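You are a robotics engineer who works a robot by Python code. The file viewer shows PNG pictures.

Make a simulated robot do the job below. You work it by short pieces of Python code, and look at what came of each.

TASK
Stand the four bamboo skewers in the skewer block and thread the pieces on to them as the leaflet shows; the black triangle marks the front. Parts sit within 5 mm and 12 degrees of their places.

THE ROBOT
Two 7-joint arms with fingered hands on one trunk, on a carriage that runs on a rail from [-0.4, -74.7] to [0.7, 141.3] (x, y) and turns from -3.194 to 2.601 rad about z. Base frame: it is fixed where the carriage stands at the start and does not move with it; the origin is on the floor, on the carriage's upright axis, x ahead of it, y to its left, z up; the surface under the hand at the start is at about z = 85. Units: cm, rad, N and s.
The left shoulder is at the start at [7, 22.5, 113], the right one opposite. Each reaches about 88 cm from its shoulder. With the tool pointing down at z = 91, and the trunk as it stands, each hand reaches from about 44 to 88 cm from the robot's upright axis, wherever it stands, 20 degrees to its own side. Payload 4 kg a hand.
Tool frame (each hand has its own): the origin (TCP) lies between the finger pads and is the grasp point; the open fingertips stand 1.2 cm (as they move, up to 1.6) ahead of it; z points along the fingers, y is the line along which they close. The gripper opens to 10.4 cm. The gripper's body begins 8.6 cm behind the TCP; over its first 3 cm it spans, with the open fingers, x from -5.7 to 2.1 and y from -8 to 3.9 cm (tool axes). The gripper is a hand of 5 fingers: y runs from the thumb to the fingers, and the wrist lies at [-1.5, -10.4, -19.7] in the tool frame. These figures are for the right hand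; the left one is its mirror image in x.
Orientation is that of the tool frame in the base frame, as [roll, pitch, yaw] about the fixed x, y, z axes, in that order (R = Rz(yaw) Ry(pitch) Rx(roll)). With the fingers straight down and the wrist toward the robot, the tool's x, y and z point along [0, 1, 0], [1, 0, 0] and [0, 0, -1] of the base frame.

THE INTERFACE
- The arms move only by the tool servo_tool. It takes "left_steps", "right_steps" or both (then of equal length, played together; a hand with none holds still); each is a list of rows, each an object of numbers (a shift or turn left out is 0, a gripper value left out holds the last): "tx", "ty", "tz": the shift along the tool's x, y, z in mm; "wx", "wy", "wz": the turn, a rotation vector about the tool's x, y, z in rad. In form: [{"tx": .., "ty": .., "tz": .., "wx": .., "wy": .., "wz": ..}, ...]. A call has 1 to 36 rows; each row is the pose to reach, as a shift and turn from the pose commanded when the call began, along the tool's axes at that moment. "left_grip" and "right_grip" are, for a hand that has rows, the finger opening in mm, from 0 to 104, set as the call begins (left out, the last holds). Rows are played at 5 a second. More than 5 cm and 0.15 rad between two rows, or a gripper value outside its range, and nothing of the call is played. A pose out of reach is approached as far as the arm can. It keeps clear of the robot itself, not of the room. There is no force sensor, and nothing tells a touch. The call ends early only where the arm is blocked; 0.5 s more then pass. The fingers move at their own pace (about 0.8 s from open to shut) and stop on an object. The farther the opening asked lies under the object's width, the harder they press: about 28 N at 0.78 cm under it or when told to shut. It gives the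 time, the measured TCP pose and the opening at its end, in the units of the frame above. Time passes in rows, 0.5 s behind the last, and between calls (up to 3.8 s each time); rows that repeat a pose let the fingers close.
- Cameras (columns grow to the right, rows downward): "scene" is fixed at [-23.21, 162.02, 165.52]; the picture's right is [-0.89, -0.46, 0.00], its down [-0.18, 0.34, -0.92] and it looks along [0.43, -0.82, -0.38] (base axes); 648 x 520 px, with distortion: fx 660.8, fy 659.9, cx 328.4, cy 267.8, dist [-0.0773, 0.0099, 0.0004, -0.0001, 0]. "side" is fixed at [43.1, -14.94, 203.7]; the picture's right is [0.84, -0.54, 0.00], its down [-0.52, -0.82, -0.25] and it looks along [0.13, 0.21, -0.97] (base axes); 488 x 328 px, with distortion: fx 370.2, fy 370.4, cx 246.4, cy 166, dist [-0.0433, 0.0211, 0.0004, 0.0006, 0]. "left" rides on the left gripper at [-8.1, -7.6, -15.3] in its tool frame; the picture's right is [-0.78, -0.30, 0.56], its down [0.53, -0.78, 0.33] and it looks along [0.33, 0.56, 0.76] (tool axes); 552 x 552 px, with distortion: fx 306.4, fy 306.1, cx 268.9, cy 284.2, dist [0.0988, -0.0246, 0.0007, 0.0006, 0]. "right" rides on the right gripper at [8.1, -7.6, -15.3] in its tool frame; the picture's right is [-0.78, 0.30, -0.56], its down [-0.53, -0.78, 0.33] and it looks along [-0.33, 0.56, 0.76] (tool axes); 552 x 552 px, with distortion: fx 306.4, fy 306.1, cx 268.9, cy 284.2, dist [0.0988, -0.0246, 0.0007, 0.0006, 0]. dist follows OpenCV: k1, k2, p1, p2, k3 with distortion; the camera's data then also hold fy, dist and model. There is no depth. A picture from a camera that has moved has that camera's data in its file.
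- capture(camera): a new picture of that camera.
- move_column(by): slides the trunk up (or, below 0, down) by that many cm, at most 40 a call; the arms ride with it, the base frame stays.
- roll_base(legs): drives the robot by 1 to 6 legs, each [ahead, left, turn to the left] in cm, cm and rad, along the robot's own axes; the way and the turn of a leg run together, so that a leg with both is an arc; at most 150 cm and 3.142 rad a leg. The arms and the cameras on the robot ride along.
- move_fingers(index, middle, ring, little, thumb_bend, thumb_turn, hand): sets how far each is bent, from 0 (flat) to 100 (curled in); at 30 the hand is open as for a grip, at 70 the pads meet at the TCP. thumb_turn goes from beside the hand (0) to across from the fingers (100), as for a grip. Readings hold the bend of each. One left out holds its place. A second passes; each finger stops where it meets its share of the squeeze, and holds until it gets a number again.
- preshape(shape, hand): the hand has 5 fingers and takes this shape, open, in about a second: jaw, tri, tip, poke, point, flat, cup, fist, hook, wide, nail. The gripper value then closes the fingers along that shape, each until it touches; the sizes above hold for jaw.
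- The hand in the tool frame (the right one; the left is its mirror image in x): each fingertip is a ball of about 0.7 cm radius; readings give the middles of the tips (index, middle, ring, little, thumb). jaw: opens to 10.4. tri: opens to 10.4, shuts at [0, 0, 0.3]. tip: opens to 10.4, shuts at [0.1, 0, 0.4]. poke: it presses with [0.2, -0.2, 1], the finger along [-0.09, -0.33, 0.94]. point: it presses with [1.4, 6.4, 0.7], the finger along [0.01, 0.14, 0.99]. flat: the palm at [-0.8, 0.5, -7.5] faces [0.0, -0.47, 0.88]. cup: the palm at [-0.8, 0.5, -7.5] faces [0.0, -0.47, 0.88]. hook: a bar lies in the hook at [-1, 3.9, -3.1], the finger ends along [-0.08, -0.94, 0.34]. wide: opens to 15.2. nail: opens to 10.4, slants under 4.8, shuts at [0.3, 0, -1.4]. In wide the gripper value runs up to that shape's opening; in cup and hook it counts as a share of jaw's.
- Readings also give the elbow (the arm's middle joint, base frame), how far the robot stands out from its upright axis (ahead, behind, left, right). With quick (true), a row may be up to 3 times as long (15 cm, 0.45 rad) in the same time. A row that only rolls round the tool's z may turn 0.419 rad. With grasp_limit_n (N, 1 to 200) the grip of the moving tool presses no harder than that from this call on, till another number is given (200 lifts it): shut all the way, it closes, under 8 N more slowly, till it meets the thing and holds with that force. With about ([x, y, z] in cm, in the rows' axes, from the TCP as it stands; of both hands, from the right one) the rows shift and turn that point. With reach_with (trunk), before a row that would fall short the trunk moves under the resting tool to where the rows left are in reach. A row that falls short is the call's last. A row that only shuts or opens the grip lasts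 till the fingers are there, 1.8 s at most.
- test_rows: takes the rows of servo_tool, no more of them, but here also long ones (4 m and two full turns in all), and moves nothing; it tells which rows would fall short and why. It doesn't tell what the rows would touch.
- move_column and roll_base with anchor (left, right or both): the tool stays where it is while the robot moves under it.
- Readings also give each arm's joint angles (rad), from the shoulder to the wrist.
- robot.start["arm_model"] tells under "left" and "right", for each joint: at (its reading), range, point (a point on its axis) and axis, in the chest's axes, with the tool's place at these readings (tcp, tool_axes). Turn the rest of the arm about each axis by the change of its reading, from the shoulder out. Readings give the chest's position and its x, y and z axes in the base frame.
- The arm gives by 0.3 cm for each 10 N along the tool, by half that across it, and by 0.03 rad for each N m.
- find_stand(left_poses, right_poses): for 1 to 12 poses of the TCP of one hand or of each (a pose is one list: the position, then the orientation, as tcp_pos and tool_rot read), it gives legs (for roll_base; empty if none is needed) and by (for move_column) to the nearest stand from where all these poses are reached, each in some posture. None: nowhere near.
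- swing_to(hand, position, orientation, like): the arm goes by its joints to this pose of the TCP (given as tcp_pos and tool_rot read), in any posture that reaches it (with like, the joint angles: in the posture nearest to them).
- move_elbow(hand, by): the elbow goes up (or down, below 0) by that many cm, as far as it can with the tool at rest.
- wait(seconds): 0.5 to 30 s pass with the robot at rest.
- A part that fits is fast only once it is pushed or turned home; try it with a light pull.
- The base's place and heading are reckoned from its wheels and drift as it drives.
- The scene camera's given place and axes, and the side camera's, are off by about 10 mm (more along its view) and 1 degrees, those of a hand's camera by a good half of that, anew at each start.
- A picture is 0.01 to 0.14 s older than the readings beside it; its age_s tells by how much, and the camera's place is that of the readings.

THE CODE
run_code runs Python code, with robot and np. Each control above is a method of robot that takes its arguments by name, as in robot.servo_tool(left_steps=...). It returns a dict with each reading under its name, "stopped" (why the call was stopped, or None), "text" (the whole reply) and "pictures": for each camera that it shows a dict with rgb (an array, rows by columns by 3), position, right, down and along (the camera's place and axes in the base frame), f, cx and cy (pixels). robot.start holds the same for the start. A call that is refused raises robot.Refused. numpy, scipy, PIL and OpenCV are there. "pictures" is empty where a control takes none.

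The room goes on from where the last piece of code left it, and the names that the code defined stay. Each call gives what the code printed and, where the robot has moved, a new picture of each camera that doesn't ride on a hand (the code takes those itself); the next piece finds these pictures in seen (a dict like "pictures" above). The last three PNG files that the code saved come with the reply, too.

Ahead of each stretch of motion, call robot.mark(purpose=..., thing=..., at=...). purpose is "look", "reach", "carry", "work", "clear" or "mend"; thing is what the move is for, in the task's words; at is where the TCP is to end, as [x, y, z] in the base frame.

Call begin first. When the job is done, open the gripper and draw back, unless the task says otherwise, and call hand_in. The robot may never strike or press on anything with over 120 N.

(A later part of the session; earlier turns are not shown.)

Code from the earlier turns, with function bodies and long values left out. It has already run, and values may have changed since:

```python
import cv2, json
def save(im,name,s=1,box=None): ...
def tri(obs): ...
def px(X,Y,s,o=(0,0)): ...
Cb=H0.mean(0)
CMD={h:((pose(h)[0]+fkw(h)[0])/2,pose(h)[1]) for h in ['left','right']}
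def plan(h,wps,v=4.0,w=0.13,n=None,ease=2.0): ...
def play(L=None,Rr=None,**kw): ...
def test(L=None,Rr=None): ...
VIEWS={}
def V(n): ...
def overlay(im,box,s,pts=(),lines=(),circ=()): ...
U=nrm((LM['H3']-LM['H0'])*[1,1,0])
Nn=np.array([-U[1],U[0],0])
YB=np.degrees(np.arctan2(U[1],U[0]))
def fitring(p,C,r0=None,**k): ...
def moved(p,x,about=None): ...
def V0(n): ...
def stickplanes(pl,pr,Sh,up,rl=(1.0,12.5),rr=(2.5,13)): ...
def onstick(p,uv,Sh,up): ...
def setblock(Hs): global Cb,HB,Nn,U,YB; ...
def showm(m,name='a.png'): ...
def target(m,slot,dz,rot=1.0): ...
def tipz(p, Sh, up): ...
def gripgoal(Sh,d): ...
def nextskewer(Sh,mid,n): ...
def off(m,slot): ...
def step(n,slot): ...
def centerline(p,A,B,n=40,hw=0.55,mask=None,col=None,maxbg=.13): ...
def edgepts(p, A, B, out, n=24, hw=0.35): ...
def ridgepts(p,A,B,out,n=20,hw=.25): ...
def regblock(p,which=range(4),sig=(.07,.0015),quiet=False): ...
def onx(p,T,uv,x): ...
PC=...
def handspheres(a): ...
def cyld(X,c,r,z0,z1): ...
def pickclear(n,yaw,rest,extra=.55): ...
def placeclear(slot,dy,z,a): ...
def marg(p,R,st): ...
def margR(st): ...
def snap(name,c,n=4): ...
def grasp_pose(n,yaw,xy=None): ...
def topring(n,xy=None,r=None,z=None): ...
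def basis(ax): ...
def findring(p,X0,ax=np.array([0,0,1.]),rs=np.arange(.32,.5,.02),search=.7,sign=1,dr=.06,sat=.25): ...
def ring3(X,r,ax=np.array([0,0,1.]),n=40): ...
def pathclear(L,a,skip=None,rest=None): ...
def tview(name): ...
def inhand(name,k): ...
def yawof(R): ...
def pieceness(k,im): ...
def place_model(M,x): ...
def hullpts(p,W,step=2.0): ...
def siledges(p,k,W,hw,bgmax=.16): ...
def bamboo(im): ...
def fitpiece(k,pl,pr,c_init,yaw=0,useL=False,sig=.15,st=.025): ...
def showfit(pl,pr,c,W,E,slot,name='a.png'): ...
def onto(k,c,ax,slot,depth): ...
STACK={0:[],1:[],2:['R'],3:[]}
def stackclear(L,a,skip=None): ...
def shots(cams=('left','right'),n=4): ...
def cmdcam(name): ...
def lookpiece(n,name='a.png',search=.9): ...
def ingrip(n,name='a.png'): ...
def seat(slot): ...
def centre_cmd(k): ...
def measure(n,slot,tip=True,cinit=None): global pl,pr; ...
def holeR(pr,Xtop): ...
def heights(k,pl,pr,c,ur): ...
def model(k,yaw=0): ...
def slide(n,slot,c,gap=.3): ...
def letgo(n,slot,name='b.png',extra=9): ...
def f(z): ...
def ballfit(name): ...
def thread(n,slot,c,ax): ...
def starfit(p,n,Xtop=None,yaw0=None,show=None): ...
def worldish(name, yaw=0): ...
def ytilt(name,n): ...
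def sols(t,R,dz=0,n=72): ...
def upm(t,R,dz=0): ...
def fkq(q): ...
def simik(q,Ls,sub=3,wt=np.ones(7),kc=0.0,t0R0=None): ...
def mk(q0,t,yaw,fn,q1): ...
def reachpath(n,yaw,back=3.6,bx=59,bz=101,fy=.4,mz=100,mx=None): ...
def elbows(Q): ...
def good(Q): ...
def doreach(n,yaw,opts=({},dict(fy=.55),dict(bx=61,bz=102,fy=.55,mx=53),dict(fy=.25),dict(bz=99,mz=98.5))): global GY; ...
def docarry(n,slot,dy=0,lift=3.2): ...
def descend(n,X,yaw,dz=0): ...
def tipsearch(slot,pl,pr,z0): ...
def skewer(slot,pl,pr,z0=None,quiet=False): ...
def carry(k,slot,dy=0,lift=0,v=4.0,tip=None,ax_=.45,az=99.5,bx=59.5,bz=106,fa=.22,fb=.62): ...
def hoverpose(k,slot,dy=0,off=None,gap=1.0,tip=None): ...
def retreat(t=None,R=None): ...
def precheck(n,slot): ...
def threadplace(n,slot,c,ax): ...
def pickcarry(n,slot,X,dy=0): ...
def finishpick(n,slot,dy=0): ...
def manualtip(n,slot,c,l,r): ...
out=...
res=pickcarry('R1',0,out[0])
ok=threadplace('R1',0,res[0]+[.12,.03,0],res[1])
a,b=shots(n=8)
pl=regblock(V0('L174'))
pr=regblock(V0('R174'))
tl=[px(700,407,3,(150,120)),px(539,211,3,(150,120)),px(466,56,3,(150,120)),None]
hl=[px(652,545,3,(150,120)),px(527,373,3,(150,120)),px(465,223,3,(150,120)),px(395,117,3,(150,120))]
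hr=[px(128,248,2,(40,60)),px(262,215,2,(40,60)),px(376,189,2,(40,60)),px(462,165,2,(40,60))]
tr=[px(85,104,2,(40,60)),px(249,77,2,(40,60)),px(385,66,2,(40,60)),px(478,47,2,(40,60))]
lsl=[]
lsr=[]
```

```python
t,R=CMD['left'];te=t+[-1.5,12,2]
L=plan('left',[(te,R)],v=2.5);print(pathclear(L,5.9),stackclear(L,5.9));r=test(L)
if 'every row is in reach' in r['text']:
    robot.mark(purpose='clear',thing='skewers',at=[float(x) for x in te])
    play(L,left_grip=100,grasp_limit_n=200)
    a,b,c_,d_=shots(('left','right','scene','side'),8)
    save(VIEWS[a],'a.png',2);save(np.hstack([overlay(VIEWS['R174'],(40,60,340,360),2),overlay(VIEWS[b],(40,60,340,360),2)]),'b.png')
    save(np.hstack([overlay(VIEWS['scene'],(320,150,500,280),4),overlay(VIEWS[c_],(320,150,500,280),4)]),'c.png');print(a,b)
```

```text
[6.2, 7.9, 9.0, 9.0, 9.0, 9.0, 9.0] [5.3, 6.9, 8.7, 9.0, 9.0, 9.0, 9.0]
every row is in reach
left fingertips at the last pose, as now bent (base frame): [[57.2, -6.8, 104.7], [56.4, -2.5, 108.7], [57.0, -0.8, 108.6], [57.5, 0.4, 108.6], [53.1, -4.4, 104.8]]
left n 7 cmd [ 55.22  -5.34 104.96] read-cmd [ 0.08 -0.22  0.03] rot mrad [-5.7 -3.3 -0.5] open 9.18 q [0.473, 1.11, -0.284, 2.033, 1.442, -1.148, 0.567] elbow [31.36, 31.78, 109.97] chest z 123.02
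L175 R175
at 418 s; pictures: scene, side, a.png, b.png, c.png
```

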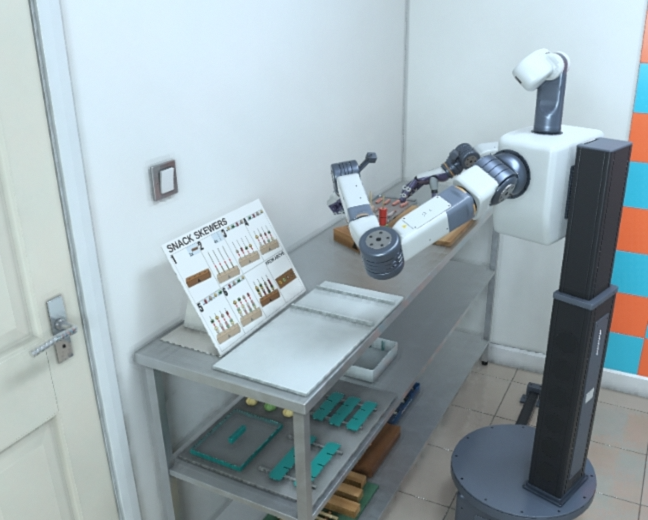

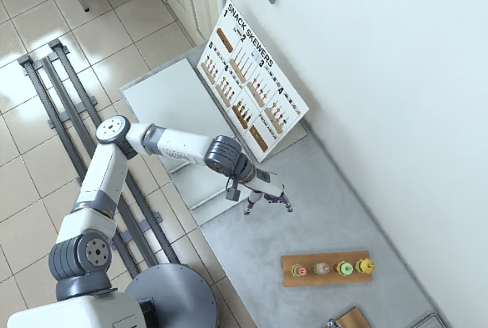

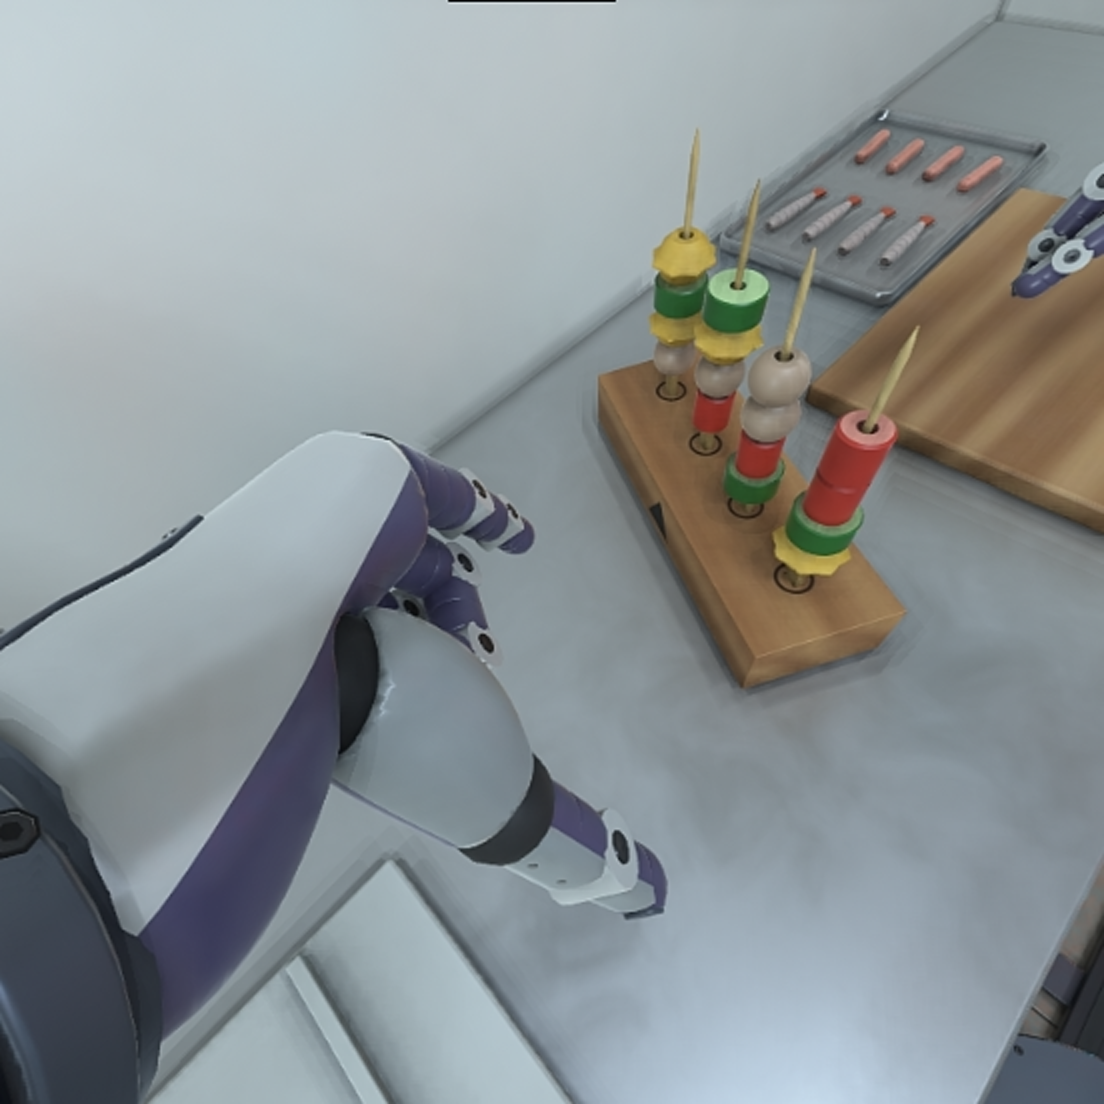

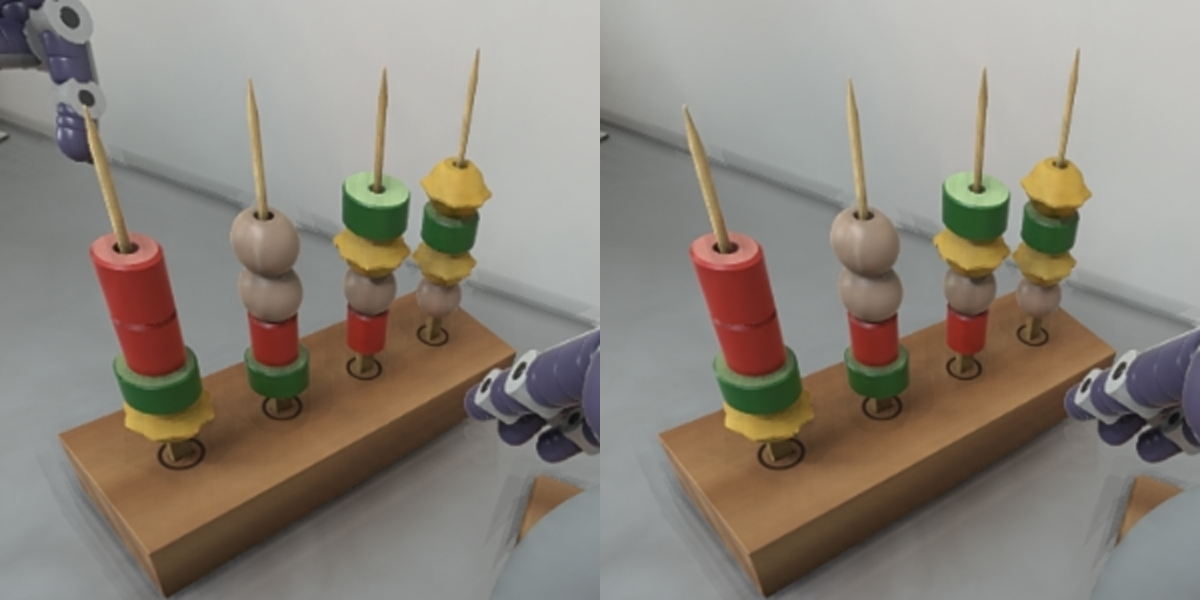

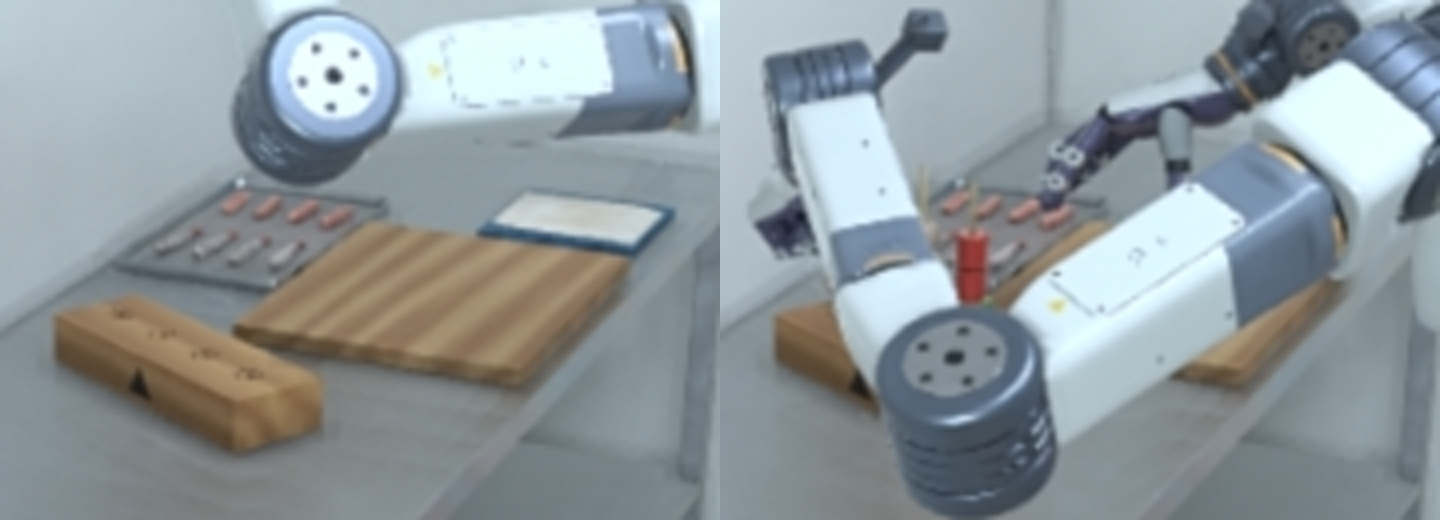

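```python
pl=regblock(V0('L175'));pr=regblock(V0('R175'))
hl=[px(868,428,2),px(786,356,2),px(738,286,2),px(686,235,2)]
hr=[px(127,248,2,(40,60)),px(262,215,2,(40,60)),px(376,189,2,(40,60)),px(461,165,2,(40,60))]
for i in range(4):
    T,e=tri([(pl,hl[i]),(pr,hr[i])]);d=T-HB[i];print(i,'top hole U,N',np.array([d@U,d@Nn]),'z',T[2].round(2),'expected',round(seat(i),2),e)
for a,b in (('R173','R174'),('R174','R175')):
    A,B=[cv2.cvtColor(VIEWS[v]['rgb'],cv2.COLOR_RGB2GRAY).astype(np.float32) for v in (a,b)]
    pts=np.array([[[103,175]],[[171,175]],[[228,158]],[[270,150]],[[131,286]],[[256,228]]],np.float32)
    q,st,_=cv2.calcOpticalFlowPyrLK(A.astype(np.uint8),B.astype(np.uint8),pts,None,winSize=(25,25));print(a,b,(q-pts)[:,0].round(2).tolist())
```

```text
reg {0: 35, 2: 46, 3: 38} [7, 20] [-0.03  0.05 -0.02  0.54  1.68  1.03 -0.01] rms 0.012
 reg {0: 27, 1: 33, 2: 50, 3: 45} [] [ 0.08 -0.02  0.   -0.51 -0.6   1.74 -0.01] rms 0.011
0 top hole U,N [-0.01 -0.09] z 101.84 expected 101.78 [array([-0.1, -0.2]), array([-0.2,  0.2])]
1 top hole U,N [-0.08  0.36] z 101.49 expected 101.38 [array([0., 0.]), array([ 0., -0.])]
2 top hole U,N [-0.06 -0.07] z 101.55 expected 101.48 [array([0. , 0.1]), array([ 0. , -0.1])]
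3 top hole U,N [0.12 0.19] z 101.32 expected 101.28 [array([-0. , -0.2]), array([-0.1,  0.2])]
R173 R174 [[-0.0, 0.019999999552965164], [-0.029999999329447746, -0.03999999910593033], [0.009999999776482582, -0.05999999865889549], [-0.019999999552965164, -0.10999999940395355], [-0.03999999910593033, -0.019999999552965164], [0.0, 0.05000000074505806]]
R174 R175 [[-0.05999999865889549, -0.11999999731779099], [-0.07999999821186066, -0.03999999910593033], [-0.0, 0.009999999776482582], [-0.009999999776482582, -0.029999999329447746], [-0.05000000074505806, -0.03999999910593033], [-0.009999999776482582, -0.029999999329447746]]
at 418 s; pictures: none, as the robot has not moved
```

Request:
hand_in()

```text
Handed in.
```

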